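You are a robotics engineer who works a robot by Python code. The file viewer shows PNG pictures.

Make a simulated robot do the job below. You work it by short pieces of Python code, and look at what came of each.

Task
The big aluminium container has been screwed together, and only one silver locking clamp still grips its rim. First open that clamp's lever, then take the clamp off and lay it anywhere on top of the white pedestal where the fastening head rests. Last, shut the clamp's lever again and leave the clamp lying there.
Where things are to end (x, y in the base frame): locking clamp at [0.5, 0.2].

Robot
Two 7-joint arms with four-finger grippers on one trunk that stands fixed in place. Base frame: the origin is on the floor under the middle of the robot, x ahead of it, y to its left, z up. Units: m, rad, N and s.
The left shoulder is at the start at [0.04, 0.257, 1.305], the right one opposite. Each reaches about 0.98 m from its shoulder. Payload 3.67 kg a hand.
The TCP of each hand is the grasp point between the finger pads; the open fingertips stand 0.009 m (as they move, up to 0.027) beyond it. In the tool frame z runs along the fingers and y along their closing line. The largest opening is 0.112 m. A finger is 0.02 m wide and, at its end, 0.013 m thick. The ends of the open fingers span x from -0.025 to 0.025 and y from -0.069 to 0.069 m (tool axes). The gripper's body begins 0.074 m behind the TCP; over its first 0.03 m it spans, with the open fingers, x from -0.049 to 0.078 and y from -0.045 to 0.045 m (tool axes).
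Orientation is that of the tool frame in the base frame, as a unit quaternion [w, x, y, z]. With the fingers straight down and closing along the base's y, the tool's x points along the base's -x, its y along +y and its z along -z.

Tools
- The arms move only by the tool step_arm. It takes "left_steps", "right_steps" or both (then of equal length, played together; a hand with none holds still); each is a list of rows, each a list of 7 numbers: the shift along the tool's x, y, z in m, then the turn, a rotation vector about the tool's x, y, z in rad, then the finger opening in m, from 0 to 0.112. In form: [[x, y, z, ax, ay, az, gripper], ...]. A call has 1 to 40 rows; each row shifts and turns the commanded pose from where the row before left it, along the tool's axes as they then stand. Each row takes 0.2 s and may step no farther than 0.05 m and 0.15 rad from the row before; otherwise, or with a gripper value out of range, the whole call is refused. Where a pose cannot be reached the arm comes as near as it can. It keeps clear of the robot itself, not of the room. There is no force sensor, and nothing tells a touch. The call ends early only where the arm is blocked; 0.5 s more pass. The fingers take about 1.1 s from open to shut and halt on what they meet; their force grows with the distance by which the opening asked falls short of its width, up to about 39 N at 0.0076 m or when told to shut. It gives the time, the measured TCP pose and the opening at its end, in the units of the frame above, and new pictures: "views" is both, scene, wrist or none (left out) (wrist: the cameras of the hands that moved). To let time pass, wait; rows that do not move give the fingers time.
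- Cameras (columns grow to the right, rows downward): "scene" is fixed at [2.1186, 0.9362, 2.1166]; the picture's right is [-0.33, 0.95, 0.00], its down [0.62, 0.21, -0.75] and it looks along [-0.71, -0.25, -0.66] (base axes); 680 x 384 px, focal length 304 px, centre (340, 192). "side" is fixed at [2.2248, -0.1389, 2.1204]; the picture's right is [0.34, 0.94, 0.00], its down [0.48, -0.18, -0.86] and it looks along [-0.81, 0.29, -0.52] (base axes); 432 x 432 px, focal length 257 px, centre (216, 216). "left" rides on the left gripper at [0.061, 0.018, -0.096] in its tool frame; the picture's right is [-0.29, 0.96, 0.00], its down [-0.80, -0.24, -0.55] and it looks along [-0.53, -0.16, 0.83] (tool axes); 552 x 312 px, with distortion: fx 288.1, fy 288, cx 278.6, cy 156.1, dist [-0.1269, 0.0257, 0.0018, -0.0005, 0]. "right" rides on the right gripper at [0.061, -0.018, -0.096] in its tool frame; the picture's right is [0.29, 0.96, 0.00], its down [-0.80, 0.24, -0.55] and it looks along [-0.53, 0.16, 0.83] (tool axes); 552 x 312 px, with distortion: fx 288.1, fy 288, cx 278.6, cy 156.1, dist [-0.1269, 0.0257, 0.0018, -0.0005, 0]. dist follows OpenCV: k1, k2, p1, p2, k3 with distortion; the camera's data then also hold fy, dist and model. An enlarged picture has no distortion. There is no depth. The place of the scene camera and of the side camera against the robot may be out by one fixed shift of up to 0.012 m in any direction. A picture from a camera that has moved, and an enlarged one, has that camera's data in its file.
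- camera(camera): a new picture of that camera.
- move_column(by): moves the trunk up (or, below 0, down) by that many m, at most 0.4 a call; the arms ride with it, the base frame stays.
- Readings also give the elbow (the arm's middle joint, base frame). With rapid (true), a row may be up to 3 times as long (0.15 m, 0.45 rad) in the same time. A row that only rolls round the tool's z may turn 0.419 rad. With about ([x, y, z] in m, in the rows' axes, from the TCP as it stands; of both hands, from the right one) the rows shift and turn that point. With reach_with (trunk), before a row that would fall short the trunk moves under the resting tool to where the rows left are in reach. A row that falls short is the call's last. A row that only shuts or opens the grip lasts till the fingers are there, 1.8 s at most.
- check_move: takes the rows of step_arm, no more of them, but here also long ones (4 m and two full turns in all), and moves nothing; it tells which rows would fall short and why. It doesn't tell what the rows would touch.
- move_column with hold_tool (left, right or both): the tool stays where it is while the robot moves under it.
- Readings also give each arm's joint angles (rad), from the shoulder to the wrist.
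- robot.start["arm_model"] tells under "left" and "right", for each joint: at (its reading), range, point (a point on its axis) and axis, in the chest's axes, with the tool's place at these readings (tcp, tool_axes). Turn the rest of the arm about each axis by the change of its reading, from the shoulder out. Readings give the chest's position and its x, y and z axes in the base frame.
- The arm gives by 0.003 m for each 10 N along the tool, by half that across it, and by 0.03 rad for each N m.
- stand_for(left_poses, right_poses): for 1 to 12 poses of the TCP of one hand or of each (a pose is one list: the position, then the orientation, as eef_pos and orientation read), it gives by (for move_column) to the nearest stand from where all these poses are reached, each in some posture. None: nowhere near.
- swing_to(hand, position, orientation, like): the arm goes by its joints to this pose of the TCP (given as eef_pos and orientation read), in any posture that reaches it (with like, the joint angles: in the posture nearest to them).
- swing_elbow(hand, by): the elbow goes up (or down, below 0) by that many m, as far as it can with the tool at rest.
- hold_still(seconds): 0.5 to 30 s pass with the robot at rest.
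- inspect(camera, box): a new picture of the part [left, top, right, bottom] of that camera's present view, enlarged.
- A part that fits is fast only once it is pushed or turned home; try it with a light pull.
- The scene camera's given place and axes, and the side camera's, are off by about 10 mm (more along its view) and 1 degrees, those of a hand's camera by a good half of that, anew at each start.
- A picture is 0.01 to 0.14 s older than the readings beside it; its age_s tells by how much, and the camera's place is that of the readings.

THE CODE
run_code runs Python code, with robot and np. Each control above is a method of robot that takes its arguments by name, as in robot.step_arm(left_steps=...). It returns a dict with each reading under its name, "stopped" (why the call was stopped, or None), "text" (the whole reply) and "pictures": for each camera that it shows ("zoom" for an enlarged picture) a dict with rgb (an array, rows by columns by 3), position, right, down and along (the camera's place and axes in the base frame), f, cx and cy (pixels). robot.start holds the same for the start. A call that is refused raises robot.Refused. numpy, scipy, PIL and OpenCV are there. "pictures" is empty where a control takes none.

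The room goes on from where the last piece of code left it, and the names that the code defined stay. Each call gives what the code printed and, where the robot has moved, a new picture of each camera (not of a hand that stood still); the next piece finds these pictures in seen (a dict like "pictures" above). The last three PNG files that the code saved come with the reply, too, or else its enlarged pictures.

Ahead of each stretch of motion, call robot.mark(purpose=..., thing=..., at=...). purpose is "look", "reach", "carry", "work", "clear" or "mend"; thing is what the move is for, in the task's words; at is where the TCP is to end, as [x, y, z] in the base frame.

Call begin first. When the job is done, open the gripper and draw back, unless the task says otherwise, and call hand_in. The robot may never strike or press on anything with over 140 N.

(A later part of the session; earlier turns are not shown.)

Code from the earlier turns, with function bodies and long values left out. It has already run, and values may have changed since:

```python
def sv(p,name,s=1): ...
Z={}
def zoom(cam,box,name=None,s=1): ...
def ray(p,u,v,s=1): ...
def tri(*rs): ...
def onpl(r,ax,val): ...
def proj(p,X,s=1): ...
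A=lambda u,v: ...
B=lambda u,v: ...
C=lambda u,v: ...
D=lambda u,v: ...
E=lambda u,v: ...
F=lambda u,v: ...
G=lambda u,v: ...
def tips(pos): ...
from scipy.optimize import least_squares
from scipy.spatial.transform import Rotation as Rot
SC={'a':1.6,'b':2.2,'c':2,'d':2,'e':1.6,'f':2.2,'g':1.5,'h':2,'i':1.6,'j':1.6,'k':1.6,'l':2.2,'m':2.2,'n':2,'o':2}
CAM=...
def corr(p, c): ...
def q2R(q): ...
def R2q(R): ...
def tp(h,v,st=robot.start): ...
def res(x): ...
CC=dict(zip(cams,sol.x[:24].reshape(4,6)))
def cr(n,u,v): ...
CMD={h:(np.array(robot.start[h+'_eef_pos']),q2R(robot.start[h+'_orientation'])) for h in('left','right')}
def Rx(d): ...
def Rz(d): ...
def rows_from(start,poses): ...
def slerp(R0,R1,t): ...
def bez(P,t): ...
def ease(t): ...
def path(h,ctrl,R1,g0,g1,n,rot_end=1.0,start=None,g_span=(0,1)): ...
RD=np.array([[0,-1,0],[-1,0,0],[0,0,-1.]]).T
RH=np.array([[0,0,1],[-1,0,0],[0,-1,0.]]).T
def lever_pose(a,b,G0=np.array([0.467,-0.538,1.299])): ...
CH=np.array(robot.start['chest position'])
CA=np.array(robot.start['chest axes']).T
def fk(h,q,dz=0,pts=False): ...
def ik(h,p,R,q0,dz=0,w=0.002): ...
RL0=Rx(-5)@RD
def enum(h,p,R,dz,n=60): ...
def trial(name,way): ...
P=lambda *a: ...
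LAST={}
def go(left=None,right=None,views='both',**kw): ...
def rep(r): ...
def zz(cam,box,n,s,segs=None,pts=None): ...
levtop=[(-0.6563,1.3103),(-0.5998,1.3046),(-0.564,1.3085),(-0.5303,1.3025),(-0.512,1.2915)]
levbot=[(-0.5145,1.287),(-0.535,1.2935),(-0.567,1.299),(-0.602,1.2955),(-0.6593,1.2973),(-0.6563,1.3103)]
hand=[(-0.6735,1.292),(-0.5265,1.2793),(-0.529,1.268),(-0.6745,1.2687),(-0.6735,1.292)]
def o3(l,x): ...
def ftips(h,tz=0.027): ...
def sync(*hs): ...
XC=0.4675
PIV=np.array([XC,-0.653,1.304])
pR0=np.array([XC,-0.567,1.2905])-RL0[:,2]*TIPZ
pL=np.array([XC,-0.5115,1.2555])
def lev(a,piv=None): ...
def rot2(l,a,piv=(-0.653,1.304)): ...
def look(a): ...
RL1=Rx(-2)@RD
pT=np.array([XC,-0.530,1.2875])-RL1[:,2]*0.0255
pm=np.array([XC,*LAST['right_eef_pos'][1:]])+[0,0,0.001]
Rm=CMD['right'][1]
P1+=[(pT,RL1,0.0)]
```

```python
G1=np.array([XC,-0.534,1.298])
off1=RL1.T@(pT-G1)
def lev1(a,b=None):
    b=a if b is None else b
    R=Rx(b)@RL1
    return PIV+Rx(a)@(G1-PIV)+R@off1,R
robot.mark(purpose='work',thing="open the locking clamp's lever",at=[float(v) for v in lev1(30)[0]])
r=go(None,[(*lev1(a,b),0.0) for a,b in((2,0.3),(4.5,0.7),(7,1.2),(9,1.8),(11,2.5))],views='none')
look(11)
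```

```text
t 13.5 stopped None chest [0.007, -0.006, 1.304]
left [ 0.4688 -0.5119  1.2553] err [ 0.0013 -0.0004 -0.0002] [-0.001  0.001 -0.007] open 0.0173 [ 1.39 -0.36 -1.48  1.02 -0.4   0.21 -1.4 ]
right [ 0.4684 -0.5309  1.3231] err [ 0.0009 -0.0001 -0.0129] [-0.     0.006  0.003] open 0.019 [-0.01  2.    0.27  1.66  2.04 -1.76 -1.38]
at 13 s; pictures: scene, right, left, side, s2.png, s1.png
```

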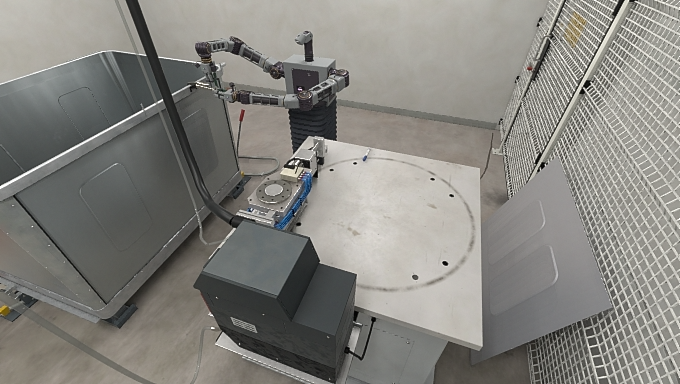

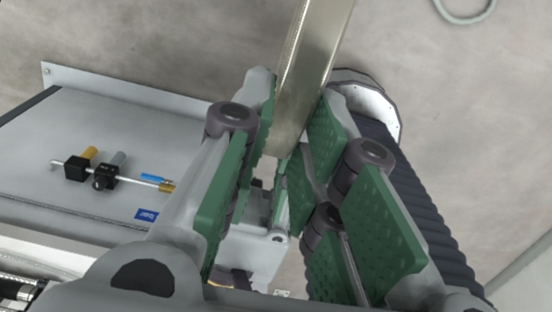

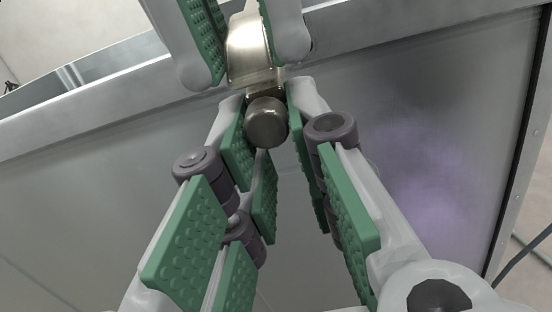

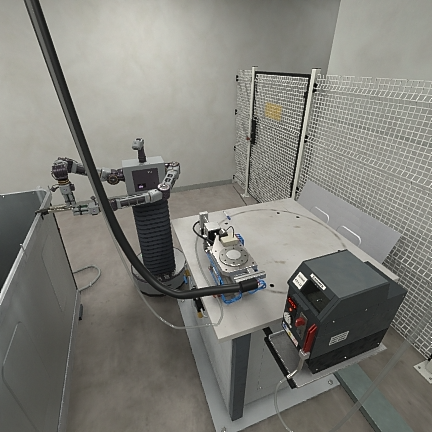

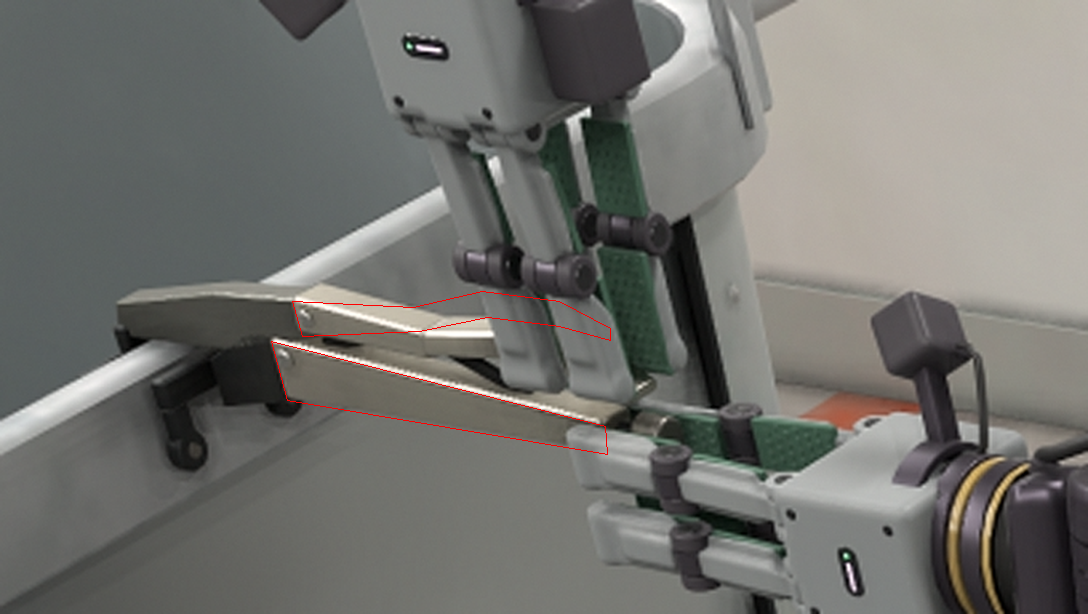

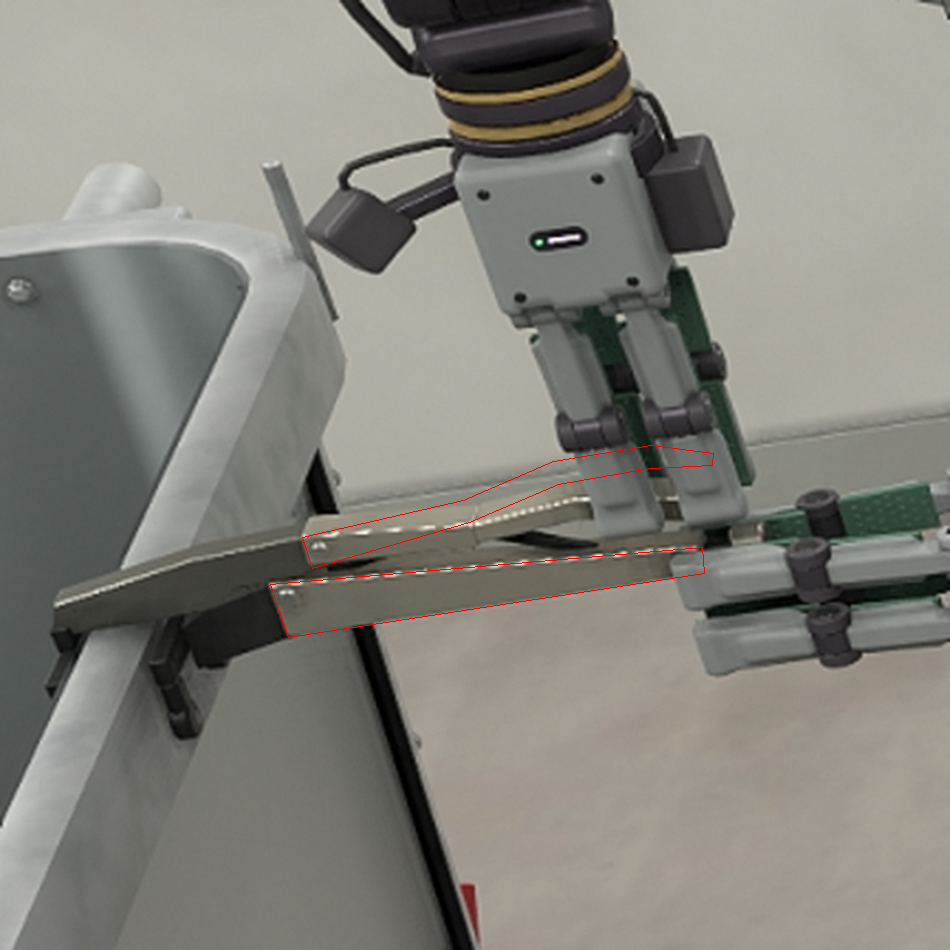

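```python
old=Z['l1']['rgb'].copy()
zz('left',[180,0,340,130],'l1',2)
zz('side',[40,200,62,222],'s1',2.2)
zz('scene',[196,78,214,94],'s2',1.6)
print(LAST['text'])
```

```text
time_s: 13.5
left_eef_pos: [0.4688, -0.5119, 1.2553]
left_orientation: [0.502, 0.498, -0.501, 0.498]
left_opening: 0.0173
left_joint angles: [1.388, -0.361, -1.478, 1.023, -0.398, 0.209, -1.4]
left_elbow: [0.3524, 0.1045, 1.2517]
right_eef_pos: [0.4684, -0.5309, 1.3231]
right_orientation: [-0.001, 0.708, -0.706, -0.005]
right_opening: 0.019
right_joint angles: [-0.014, 2.005, 0.269, 1.656, 2.035, -1.763, -1.379]
right_elbow: [0.0788, -0.5707, 1.4581]
right joints allow a turn about the tool's z of: [4.712, -1.571]
trunk travel left (down, up): [-0.425, 0.089]
chest position: [0.007, -0.006, 1.304]
chest axes: [[1.0, 0.0, -0.0057], [0.0001, 1.0, 0.0054], [0.0057, -0.0054, 1.0]]
at 13 s; pictures: l1.png, s1.png, s2.png
```

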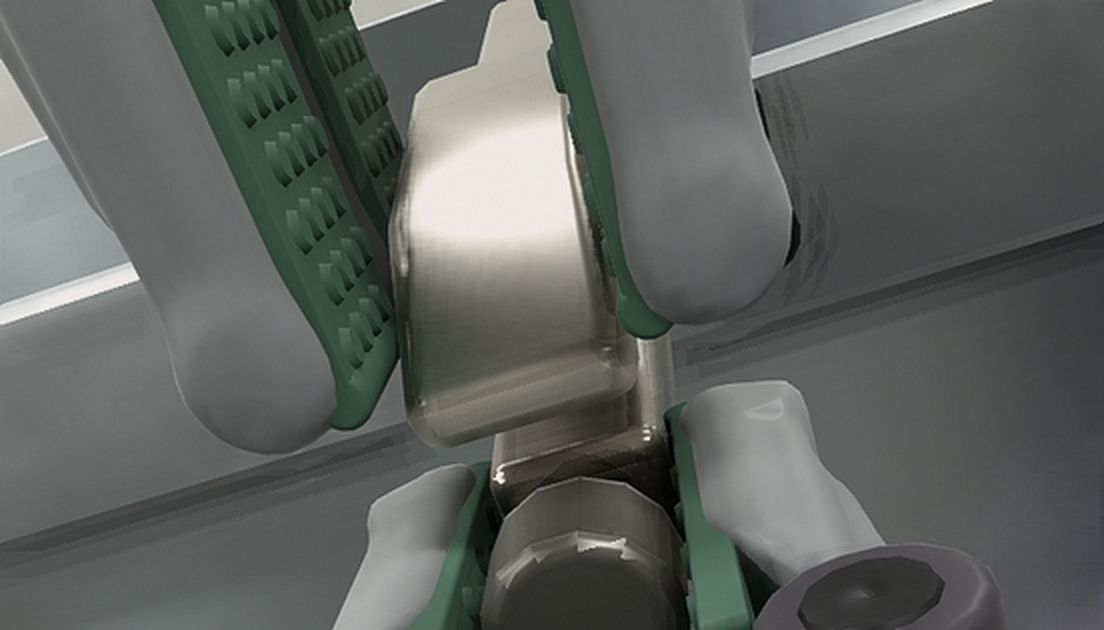

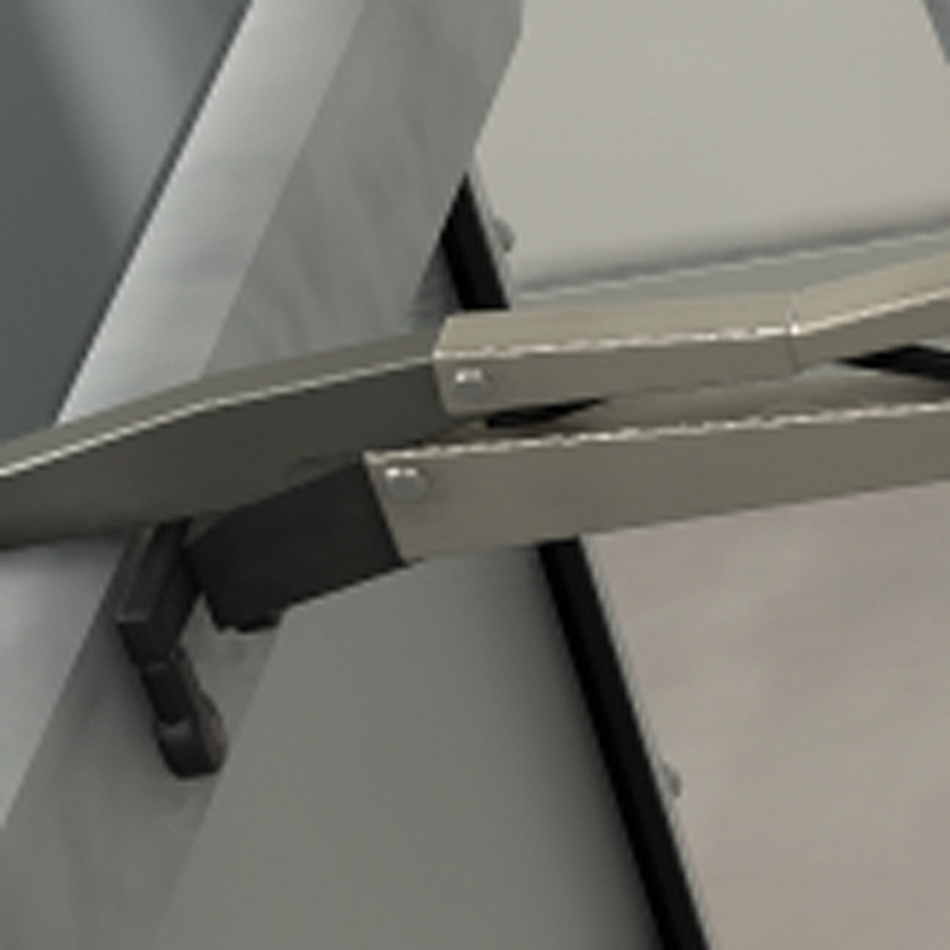

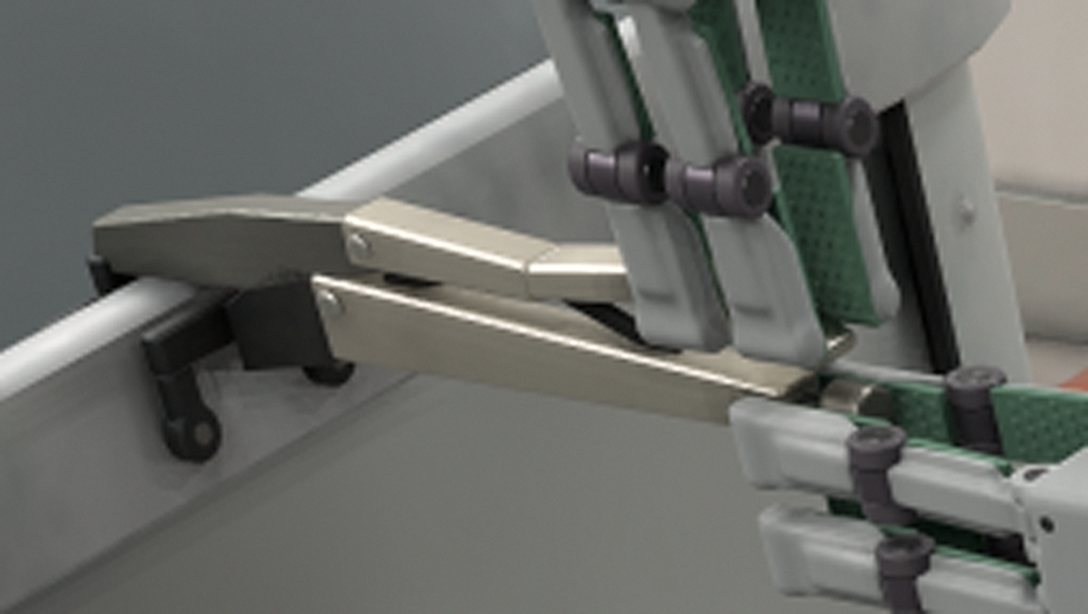

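```python
robot.mark(purpose='work',thing="open the locking clamp's lever: draw handle and lever apart",at=[float(v) for v in pL+[0,0,-0.007]])
r=go([(pL+[0,0,-d],RH,0.0) for d in(0.002,0.005,0.007)],None,views='none')
zz('left',[180,0,340,130],'l1',2)
look(0)
print(r['chest axes'])
```

```text
t 14.2 stopped None chest [0.0065, -0.0056, 1.3042]
left [ 0.4688 -0.512   1.2548] err [ 0.0013 -0.0005  0.0063] [-0.008  0.    -0.008] open 0.0173 [ 1.38 -0.36 -1.47  1.02 -0.4   0.22 -1.41]
right [ 0.4687 -0.5308  1.3254] err [ 0.0012  0.     -0.0106] [0.003 0.006 0.003] open 0.019 [-0.02  2.01  0.27  1.65  2.04 -1.77 -1.38]
[[1.0, 0.0, -0.0052], [0.0001, 1.0, 0.005], [0.0052, -0.005, 1.0]]
at 14 s; pictures: scene, right, left, side, l1.png, s2.png, s1.png
```

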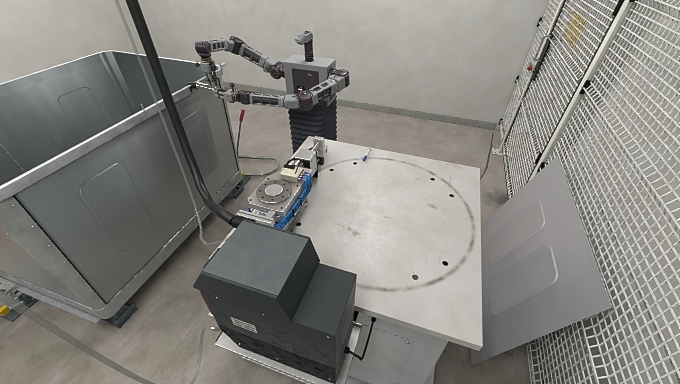

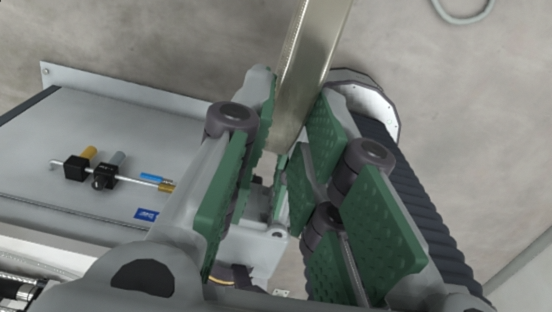

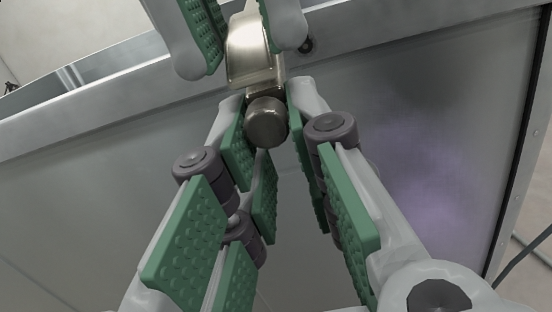

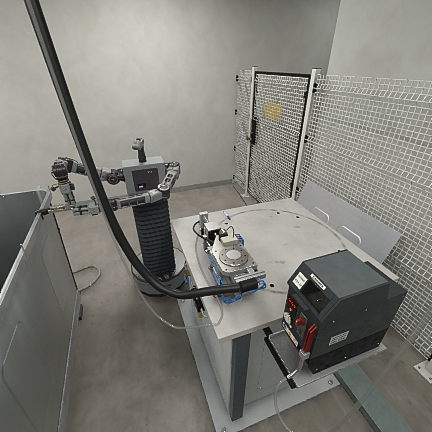

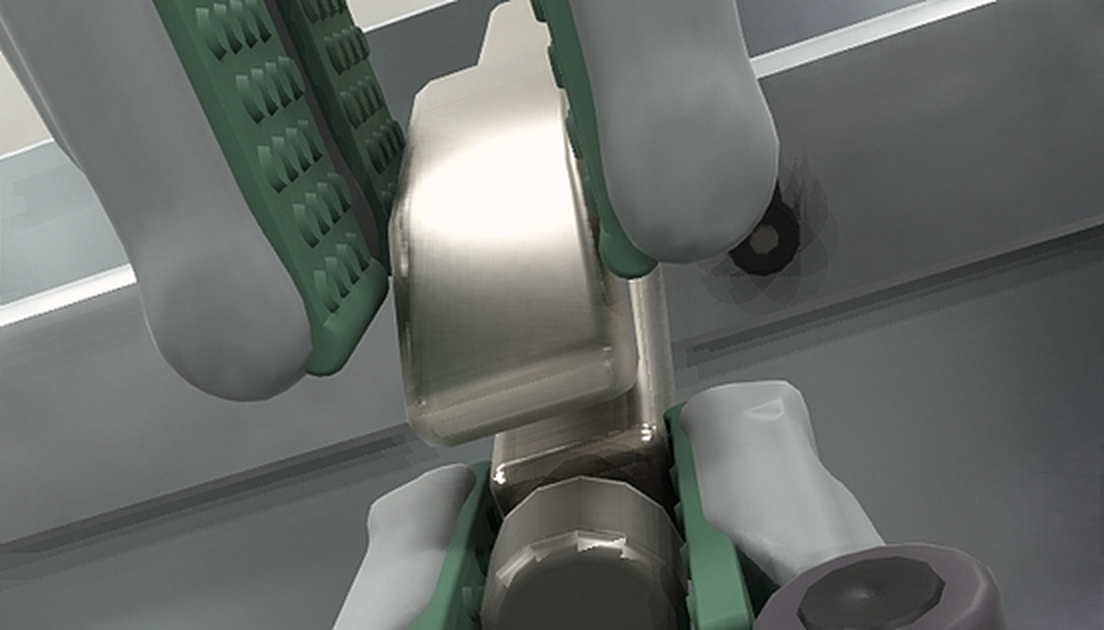

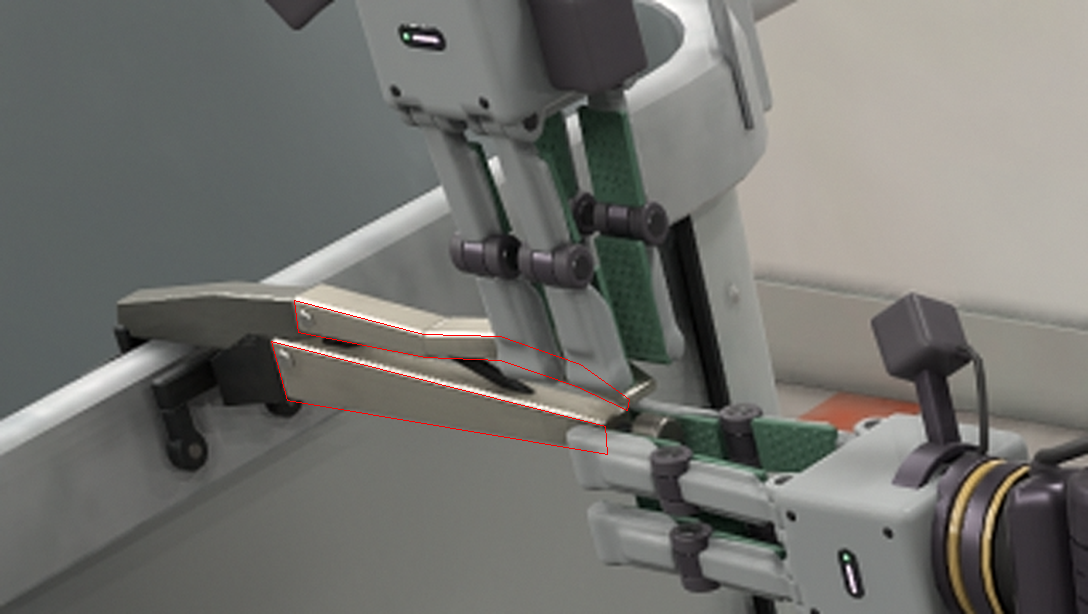

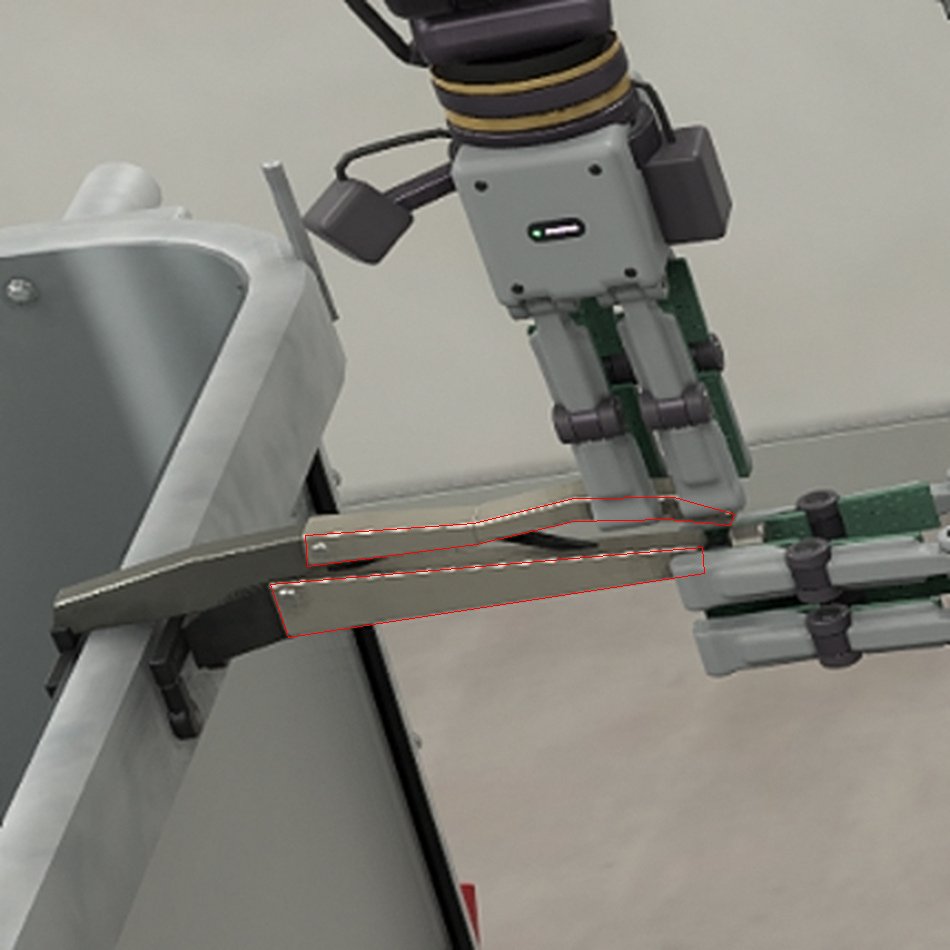

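```python
def fk2(h,q,ch,ca):
    global CH,CA
    a,b=CH,CA;CH,CA=np.array(ch),np.array(ca).T
    o=fk(h,q);CH,CA=a,b;return o
for h in('left','right'):
    p,R=fk2(h,LAST[h+'_joint angles'],LAST['chest position'],LAST['chest axes'])
    print(h,'fk',p,'meas',LAST[h+'_eef_pos'],'cmd',CMD[h][0],LAST[h+'_joint angles'])
print('before',fk2('left',[1.388,-0.361,-1.478,1.023,-0.398,0.209,-1.4],[0.007,-0.006,1.304],[[1.0,0.0,-0.0057],[0.0001,1.0,0.0054],[0.0057,-0.0054,1.0]])[0],
 fk2('right',[-0.014,2.005,0.269,1.656,2.035,-1.763,-1.379],[0.007,-0.006,1.304],[[1.0,0.0,-0.0057],[0.0001,1.0,0.0054],[0.0057,-0.0054,1.0]])[0])
c=([0.0054,-0.0057,1.3034],[[1.0,0.0,-0.004],[0.0,1.0,0.0031],[0.004,-0.0031,1.0]])
print('free',fk2('left',[1.419,-0.168,-1.518,1.283,-0.372,0.129,-1.367],*c)[0]-[0.4637,-0.4513,1.2584],fk2('right',[-0.01,2.075,0.284,1.567,2.0,-1.817,-1.45],*c)[0]-[0.4644,-0.5598,1.367])
```

```text
left fk [ 0.4636 -0.5081  1.258 ] meas [0.4688, -0.512, 1.2548] cmd [ 0.4675 -0.5115  1.2485] [1.375, -0.365, -1.47, 1.016, -0.401, 0.215, -1.412]
right fk [ 0.4634 -0.5285  1.3298] meas [0.4687, -0.5308, 1.3254] cmd [ 0.4675 -0.5308  1.336 ] [-0.017, 2.009, 0.274, 1.649, 2.04, -1.766, -1.382]
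before [ 0.4638 -0.5079  1.2593] [ 0.4635 -0.5288  1.3263]
free [-0.0034  0.0003  0.0038] [-0.0051  0.0016  0.0037]
at 14 s; pictures: none, as the robot has not moved
```

```python
def Ry(d): return Rot.from_euler('y',d,degrees=True).as_matrix()
print('rod top',tri(cr('b',287,62),cr('j',540,522)),'peg',tri(cr('b',112,75),cr('j',632,520)))
RK=Rx(-2)@Rz(-12)@Ry(-76)@RD
print(RK)
CORN=np.array([-0.025,0.056,0.009])   # rear corner of the lower pad's tip, tool frame
def hook(c,R=None):
    R=RK if R is None else R
    return np.array(c)-R@CORN,R
cin=np.array([0.4585+0.008,-0.5425,1.2922])
cpre=cin-[0.018,-0.003,0]
cpre=cin+[-0.018,0,0]
pm=np.array([XC,*LAST['right_eef_pos'][1:]]);Rm=CMD['right'][1]
ppre=hook(cpre)[0];print(ppre)
P1=[(pm+[0,0,0.004],Rm,0.0),(pm+[0,0,0.003],Rm,0.035)]
P1+=path('right',[pm+[0,-0.015,0.03],ppre+[-0.008,0,0.012],ppre],RK,0.035,0.112,13,start=P1[-1][:2],g_span=(0,0.5))
def hk(a,R0=RK,c0=cin): return hook(PIV+Rx(a)@(c0-PIV),Rx(a)@R0)
P2=[(*hook(cin),0.112)]+[(*hk(a),0.112) for a in(10,20,30,40,50)]
print(robot.check_move(right_steps=rows_from(CMD['right'],P1+P2))['text'])
r_=np.array(rows_from(CMD['right'],P1));print(np.linalg.norm(r_[:,:3],axis=1).max(),np.linalg.norm(r_[:,3:6],axis=1).max())
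q=np.array(LAST['right_joint angles'])
def tz(g): return 0.009+0.0534*0+np.sqrt(0.0534**2-(g/2+0.012-0.028)**2)-np.sqrt(0.0534**2-0.04**2)
for p,R,g in P1+P2:
    q,e,er=ik('right',p,R,q)
    print(q.round(2),round(e,4),'elbow',fk('right',q,pts=True)[2][3].round(2),'low',(p+R@[-0.025,g/2,tz(g)]).round(3),(p+R@[-0.025,g/2+0.013,tz(g)]).round(3),'up',(p+R@[-0.025,-g/2,tz(g)]).round(3))
```

```text
rod top (array([ 0.123 , -0.7201,  1.3262]), array([0.0007, 0.0007])) peg (array([-0.0892, -0.8444,  1.2496]), array([0.0004, 0.0004]))
[[-0.2079 -0.2366  0.9491]
 [-0.9776  0.0164 -0.2101]
 [ 0.0341 -0.9715 -0.2347]]
[ 0.448  -0.566   1.3496]
every row is in reach
0.006600014947457508 0.12922418089715898
[-0.05  2.02  0.28  1.62  2.04 -1.75 -1.4 ] 0.0 elbow [ 0.08 -0.57  1.46] low [ 0.468 -0.506  1.305] [ 0.454 -0.506  1.305] up [ 0.468 -0.506  1.305]
[-0.04  2.01  0.28  1.62  2.04 -1.75 -1.4 ] 0.0 elbow [ 0.08 -0.57  1.46] low [ 0.45  -0.506  1.302] [ 0.437 -0.506  1.302] up [ 0.485 -0.506  1.302]
[ 0.02  1.97  0.26  1.66  2.   -1.73 -1.38] 0.0 elbow [ 0.07 -0.58  1.45] low [ 0.446 -0.508  1.304] [ 0.433 -0.508  1.303] up [ 0.493 -0.508  1.307]
[ 0.12  1.91  0.23  1.71  1.93 -1.71 -1.35] 0.0 elbow [ 0.06 -0.58  1.43] low [ 0.442 -0.511  1.307] [ 0.429 -0.51   1.305] up [ 0.5   -0.512  1.315]
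[ 0.26  1.82  0.17  1.77  1.83 -1.71 -1.31] 0.0 elbow [ 0.05 -0.6   1.4 ] low [ 0.437 -0.514  1.309] [ 0.425 -0.514  1.306] up [ 0.506 -0.516  1.326]
[ 0.54  1.81 -0.08  1.84  1.78 -1.63 -1.3 ] 0.0 elbow [ 0.03 -0.6   1.39] low [ 0.433 -0.518  1.311] [ 0.42  -0.518  1.307] up [ 0.51  -0.521  1.34 ]
[ 0.75  1.91 -0.32  1.91  1.81 -1.46 -1.3 ] 0.0 elbow [-0.01 -0.59  1.4 ] low [ 0.427 -0.522  1.312] [ 0.416 -0.521  1.306] up [ 0.511 -0.526  1.355]
[ 0.89  2.   -0.48  1.99  1.81 -1.28 -1.29] 0.0 elbow [-0.05 -0.58  1.41] low [ 0.422 -0.526  1.311] [ 0.411 -0.525  1.304] up [ 0.509 -0.531  1.371]
[ 0.99  2.09 -0.61  2.07  1.78 -1.12 -1.28] 0.0 elbow [-0.08 -0.57  1.41] low [ 0.42  -0.529  1.309] [ 0.41  -0.529  1.301] up [ 0.503 -0.535  1.384]
[ 1.07  2.16 -0.72  2.15  1.73 -0.95 -1.24] 0.0 elbow [-0.1  -0.56  1.41] low [ 0.423 -0.533  1.306] [ 0.415 -0.533  1.296] up [ 0.497 -0.538  1.39 ]
[ 1.13  2.22 -0.82  2.22  1.65 -0.8  -1.19] 0.0 elbow [-0.13 -0.55  1.41] low [ 0.428 -0.536  1.303] [ 0.42  -0.536  1.292] up [ 0.49  -0.541  1.395]
[ 1.17  2.27 -0.9   2.28  1.54 -0.65 -1.11] 0.0 elbow [-0.14 -0.54  1.4 ] low [ 0.433 -0.539  1.299] [ 0.427 -0.539  1.288] up [ 0.485 -0.543  1.399]
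[ 1.22  2.29 -0.98  2.32  1.37 -0.55 -0.98] 0.0 elbow [-0.15 -0.54  1.39] low [ 0.438 -0.541  1.296] [ 0.434 -0.54   1.284] up [ 0.48  -0.544  1.4  ]
[ 1.29  2.29 -1.07  2.35  1.19 -0.49 -0.85] 0.0 elbow [-0.16 -0.54  1.38] low [ 0.444 -0.542  1.294] [ 0.44  -0.542  1.282] up [ 0.477 -0.544  1.401]
[ 1.37  2.28 -1.15  2.38  1.03 -0.47 -0.75] 0.0 elbow [-0.16 -0.54  1.36] low [ 0.448 -0.542  1.292] [ 0.445 -0.542  1.28 ] up [ 0.475 -0.544  1.401]
[ 1.37  2.21 -1.15  2.34  0.98 -0.51 -0.72] 0.0 elbow [-0.14 -0.55  1.36] low [ 0.466 -0.542  1.292] [ 0.463 -0.542  1.28 ] up [ 0.493 -0.544  1.401]
[ 1.37  2.21 -1.11  2.28  1.24 -0.51 -0.79] 0.0 elbow [-0.14 -0.56  1.36] low [ 0.466 -0.542  1.312] [ 0.463 -0.54   1.299] up [ 0.493 -0.563  1.418]
[ 1.41  2.18 -1.1   2.21  1.48 -0.54 -0.86] 0.0 elbow [-0.13 -0.56  1.35] low [ 0.466 -0.545  1.331] [ 0.463 -0.541  1.319] up [ 0.493 -0.584  1.432]
[ 1.46  2.16 -1.11  2.13  1.67 -0.6  -0.9 ] 0.0 elbow [-0.13 -0.57  1.34] low [ 0.466 -0.551  1.349] [ 0.463 -0.545  1.338] up [ 0.493 -0.607  1.442]
[ 1.5   2.13 -1.12  2.05  1.82 -0.65 -0.92] 0.0 elbow [-0.12 -0.57  1.33] low [ 0.466 -0.561  1.366] [ 0.463 -0.552  1.356] up [ 0.493 -0.632  1.448]
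[ 1.54  2.1  -1.15  1.97  1.96 -0.69 -0.91] 0.0 elbow [-0.11 -0.57  1.32] low [ 0.466 -0.573  1.381] [ 0.463 -0.563  1.373] up [ 0.493 -0.657  1.45 ]
at 14 s; pictures: scene, side
```

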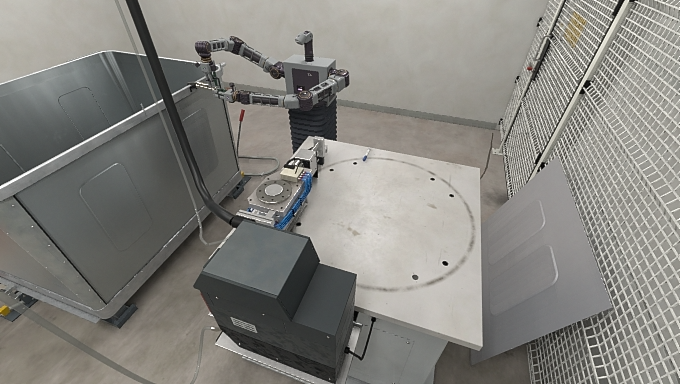

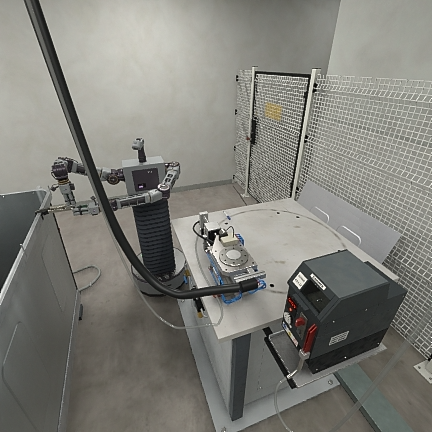

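```python
robot.mark(purpose='mend',thing="locking clamp's lever: hook a fingertip under it, as the pinch slips",at=[float(v) for v in hook(cin)[0]])
pLn=pL+[0,0,-0.001]
r=go([(pLn,RH,0.0)]*len(P1),P1,views='none')
def padbox(h='right',st=None):
    st=st or LAST
    return [[tp(h,[x,0.056,z],st) for x,z in((a,-0.025),(a,0.009),(b,0.009),(b,-0.025))] for a,b in((-0.025,-0.005),(0.005,0.025))]
def look2():
    zz('right',[300,20,500,180],'r1',2,[o3(levtop+levbot,0.4587),o3(hand,0.4595)]+padbox())
    zz('left',[200,0,400,130],'l1',2,padbox())
    zz('side',[50,195,80,225],'s1',2.2,padbox())
look2()
```

```text
t 18.6 stopped None chest [0.0034, -0.005, 1.3031]
left [ 0.4674 -0.511   1.2536] err [-0.0001  0.0005 -0.0009] [ 0.004  0.002 -0.002] open 0.0173 [ 1.4  -0.37 -1.48  1.   -0.4   0.22 -1.39]
right [ 0.4488 -0.5676  1.3508] err [ 0.0008 -0.0016  0.0012] [-0.009  0.003  0.006] open 0.1122 [ 0.04  0.66  0.93  2.39  0.86 -1.43 -1.52]
at 19 s; pictures: scene, right, left, side, r1.png, l1.png, s1.png
```

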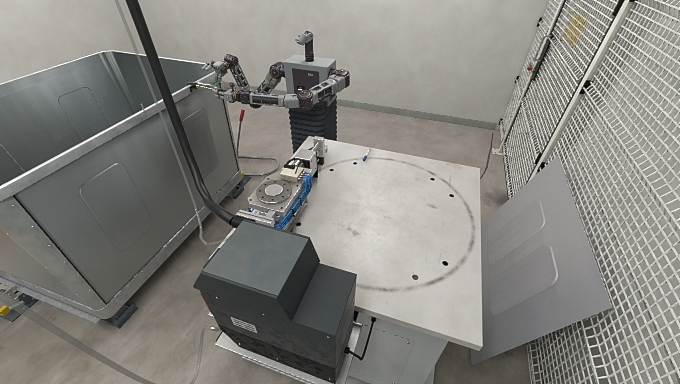

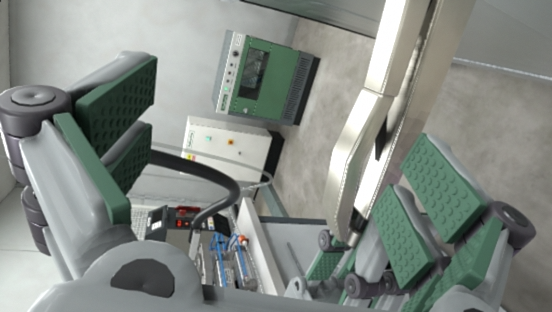

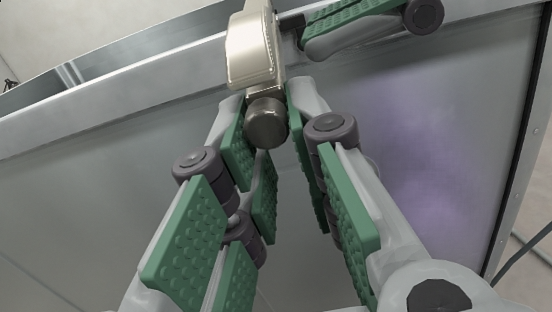

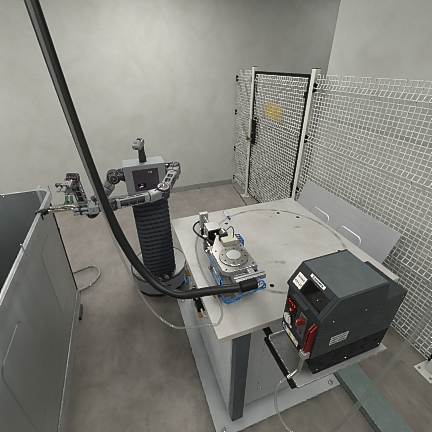

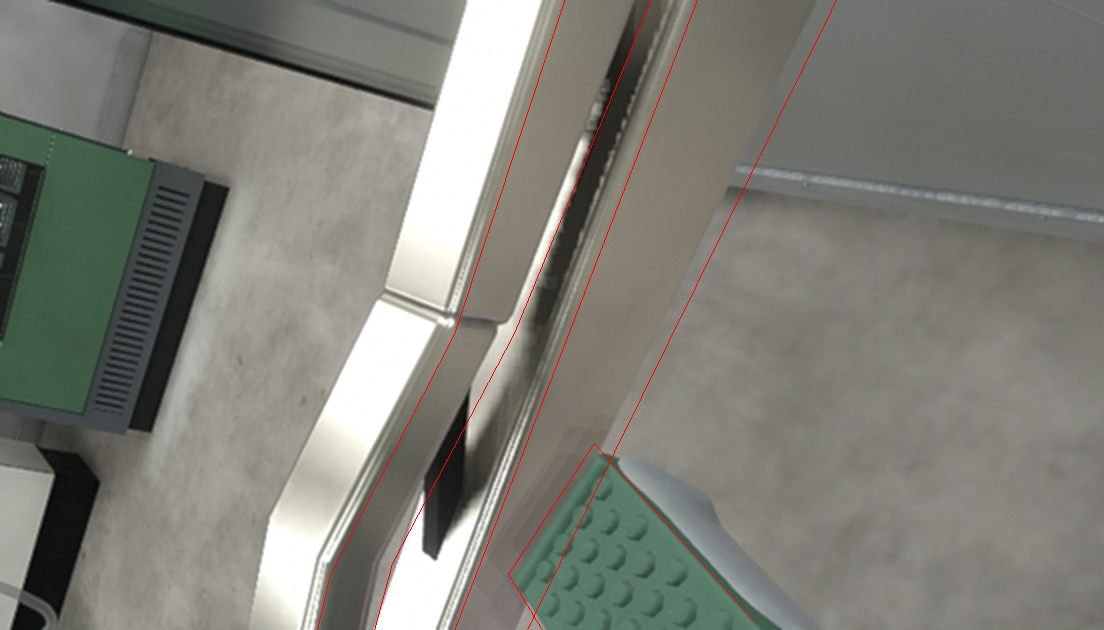

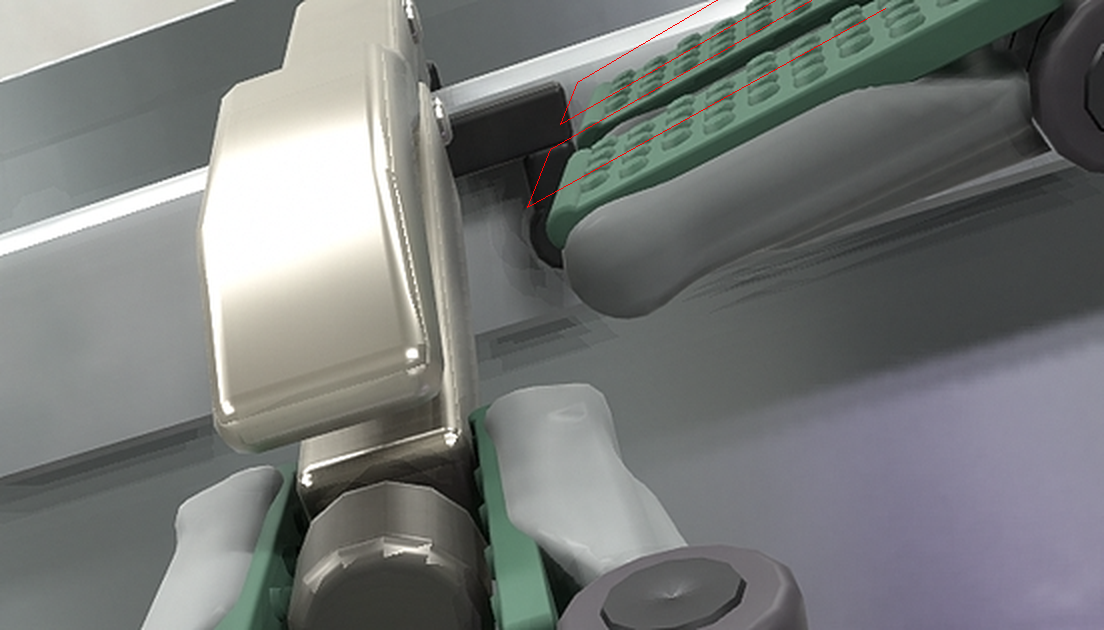

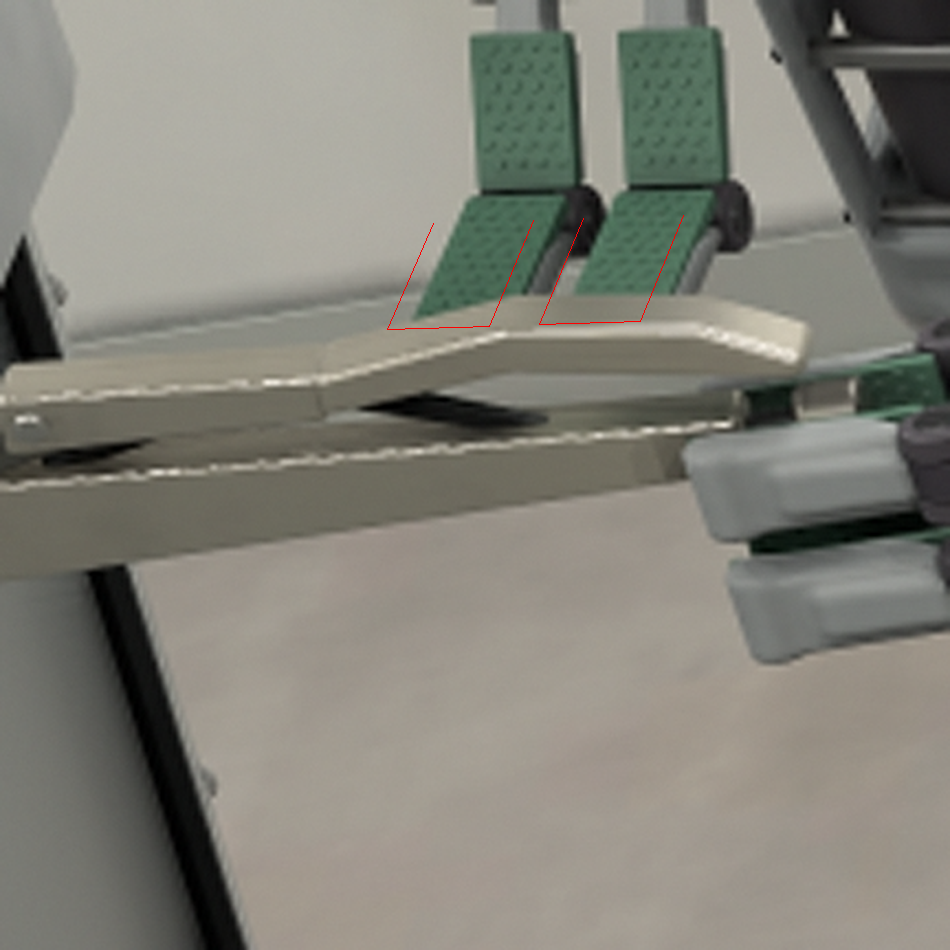

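```python
def linedist(n,P0,P1,uv):
    p=corr(Z[n],CC[CAM[n]]);a,b=proj(p,np.array([P0,P1]),SC[n]);t=(b-a)/np.linalg.norm(b-a)
    v=np.array(uv)-a
    return (t[0]*v[1]-t[1]*v[0])/SC[n]/p['f']*np.linalg.norm(np.array(P0)-p['position'])
def pterr(n,P,uv):
    p=corr(Z[n],CC[CAM[n]]);return (proj(p,P,SC[n])[0]-uv)/SC[n]/p['f']*np.linalg.norm(np.array(P)-p['position'])
T=lambda x,z:tp('right',[x,0.056,z],LAST)
def f(d):
    r=list(pterr('l1',T(-0.025,0.0085)+d,(549,228)))+list(pterr('l1',T(-0.005,0.0085)+d,(576,152)))
    r+=[linedist('s1',T(-0.025,0.009)+d,T(-0.025,-0.025)+d,(690,250)),linedist('s1',T(0.025,0.009)+d,T(0.025,-0.025)+d,(445,255))]
    r+=list(pterr('r1',np.array([0.4590,-0.5998,1.3046])-d,(452,318)))+list(pterr('r1',np.array([0.4590,-0.564,1.3085])-d,(326,562)))+list(pterr('r1',np.array([0.4587,-0.601,1.2955])-d,(500,323)))
    r+=[linedist('r1',np.array([0.4595,-0.6735,1.292])-d,np.array([0.4595,-0.5265,1.2793])-d,(520,440))]
    return np.array(r)
s=least_squares(f,np.zeros(3));print(s.x,(s.fun*1000).round(1))
DOFF=s.x
print('corner now',T(-0.025,0.009)+DOFF)
```

```text
[-0.0008  0.0025 -0.0015] [-0.3 -0.3 -0.9  1.4  1.   1.8 -0.6 -1.  -0.3 -1.2  0.9 -0.7 -0.6]
corner now [ 0.4481 -0.5421  1.2917]
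at 19 s; pictures: none, as the robot has not moved
```

```python
p0,R0=CMD['right']
dv=np.array([0.0185,-0.0005,0.0008])
r=go(None,[(p0+dv*t,R0,0.112) for t in(0.3,0.6,0.85,1)],views='none')
look2()
```

```text
t 19.6 stopped None chest [0.0041, -0.0062, 1.3024]
left [ 0.4674 -0.511   1.2538] err [-0.0001  0.0005 -0.0007] [ 0.006  0.002 -0.004] open 0.0173 [ 1.4  -0.37 -1.48  1.   -0.4   0.22 -1.39]
right [ 0.4606 -0.5657  1.3509] err [-0.0059  0.0008  0.0005] [-0.008  0.022  0.009] open 0.1122 [ 0.05  0.7   0.88  2.36  0.85 -1.43 -1.5 ]
at 20 s; pictures: scene, right, side, r1.png, l1.png, s1.png
```

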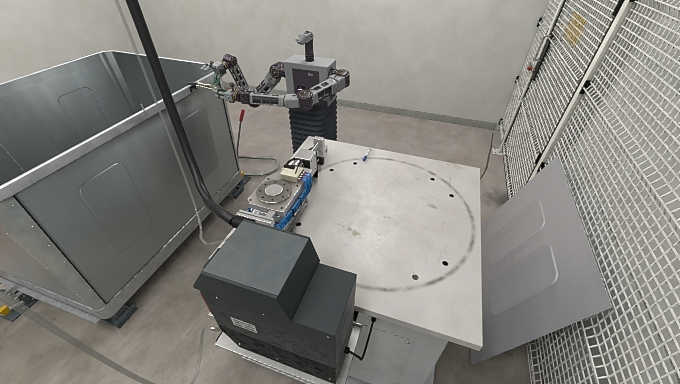

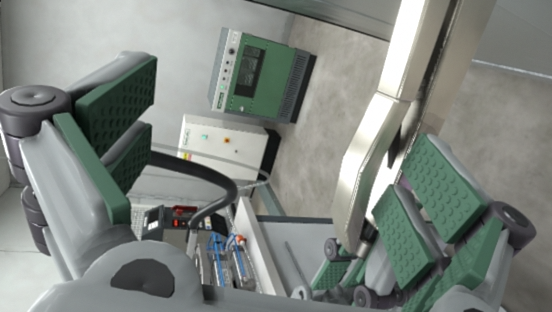

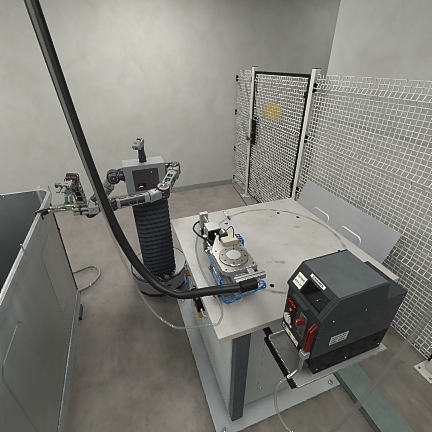

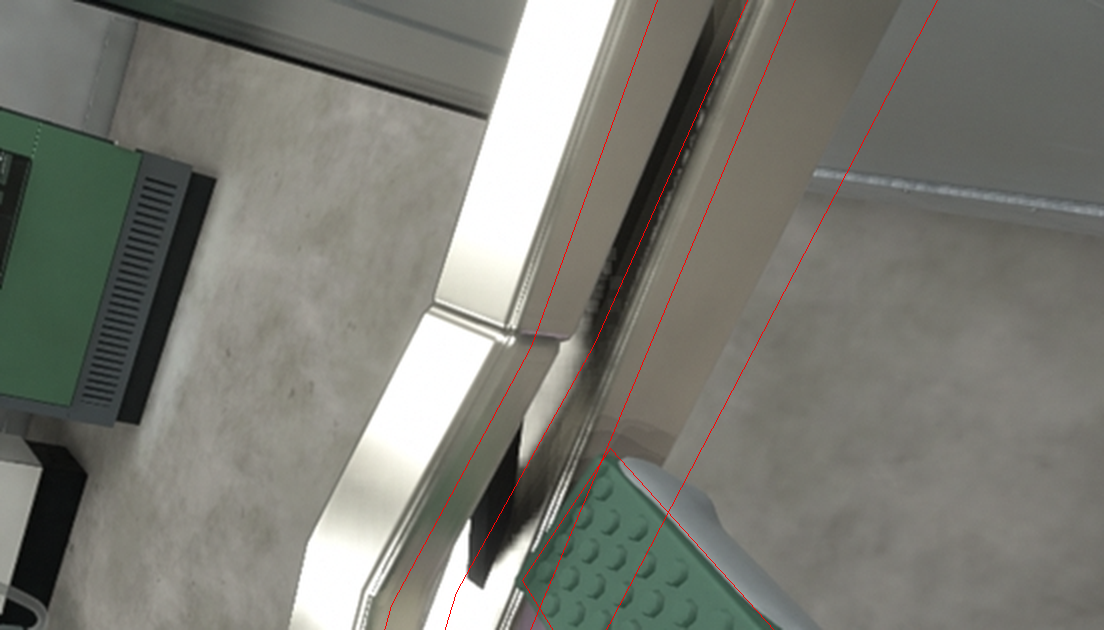

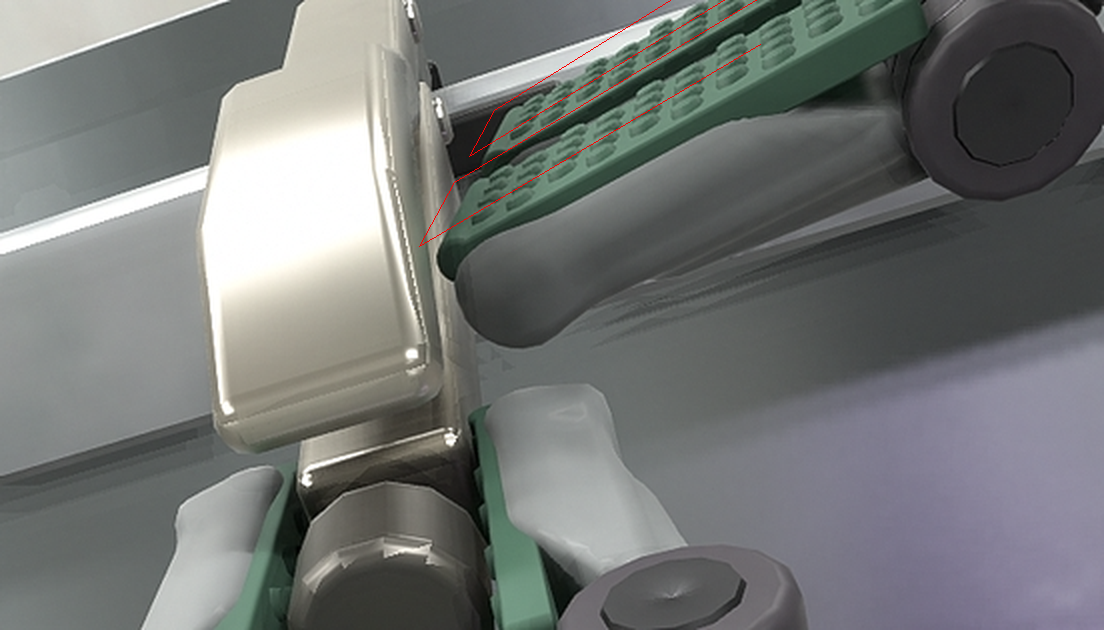

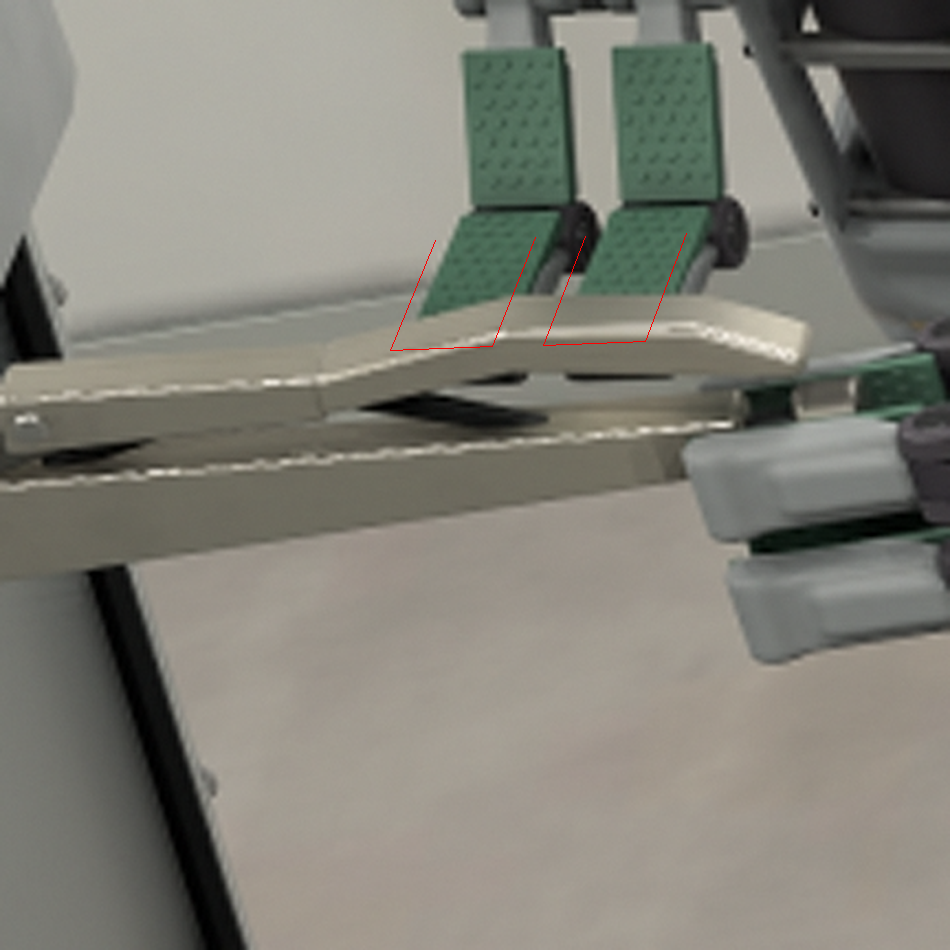

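```python
def sect(y):
    lt=np.interp(y,[a for a,b in levtop],[b for a,b in levtop]);lb=np.interp(y,[a for a,b in levbot[3::-1]],[b for a,b in levbot[3::-1]])
    ht=np.interp(y,[-0.6735,-0.5265],[1.292,1.2793])
    x0=0.4678
    return [[[x0-.009,y,lt],[x0+.009,y,lt],[x0+.009,y,lb],[x0-.009,y,lb],[x0-.009,y,lt]],[[x0-.008,y,ht],[x0+.008,y,ht],[x0+.008,y,1.268],[x0-.008,y,1.268],[x0-.008,y,ht]]]
zz('left',[240,20,340,110],'l1',2,sect(-0.542)+sect(-0.5265)[1:]+[o3(levbot[:3],0.4588)])
zz('right',[340,140,440,250],'r1',2)
print(tp('right',CORN,LAST)+DOFF)
```

```text
[ 0.4588 -0.5402  1.2918]
at 20 s; pictures: l1.png, r1.png
```

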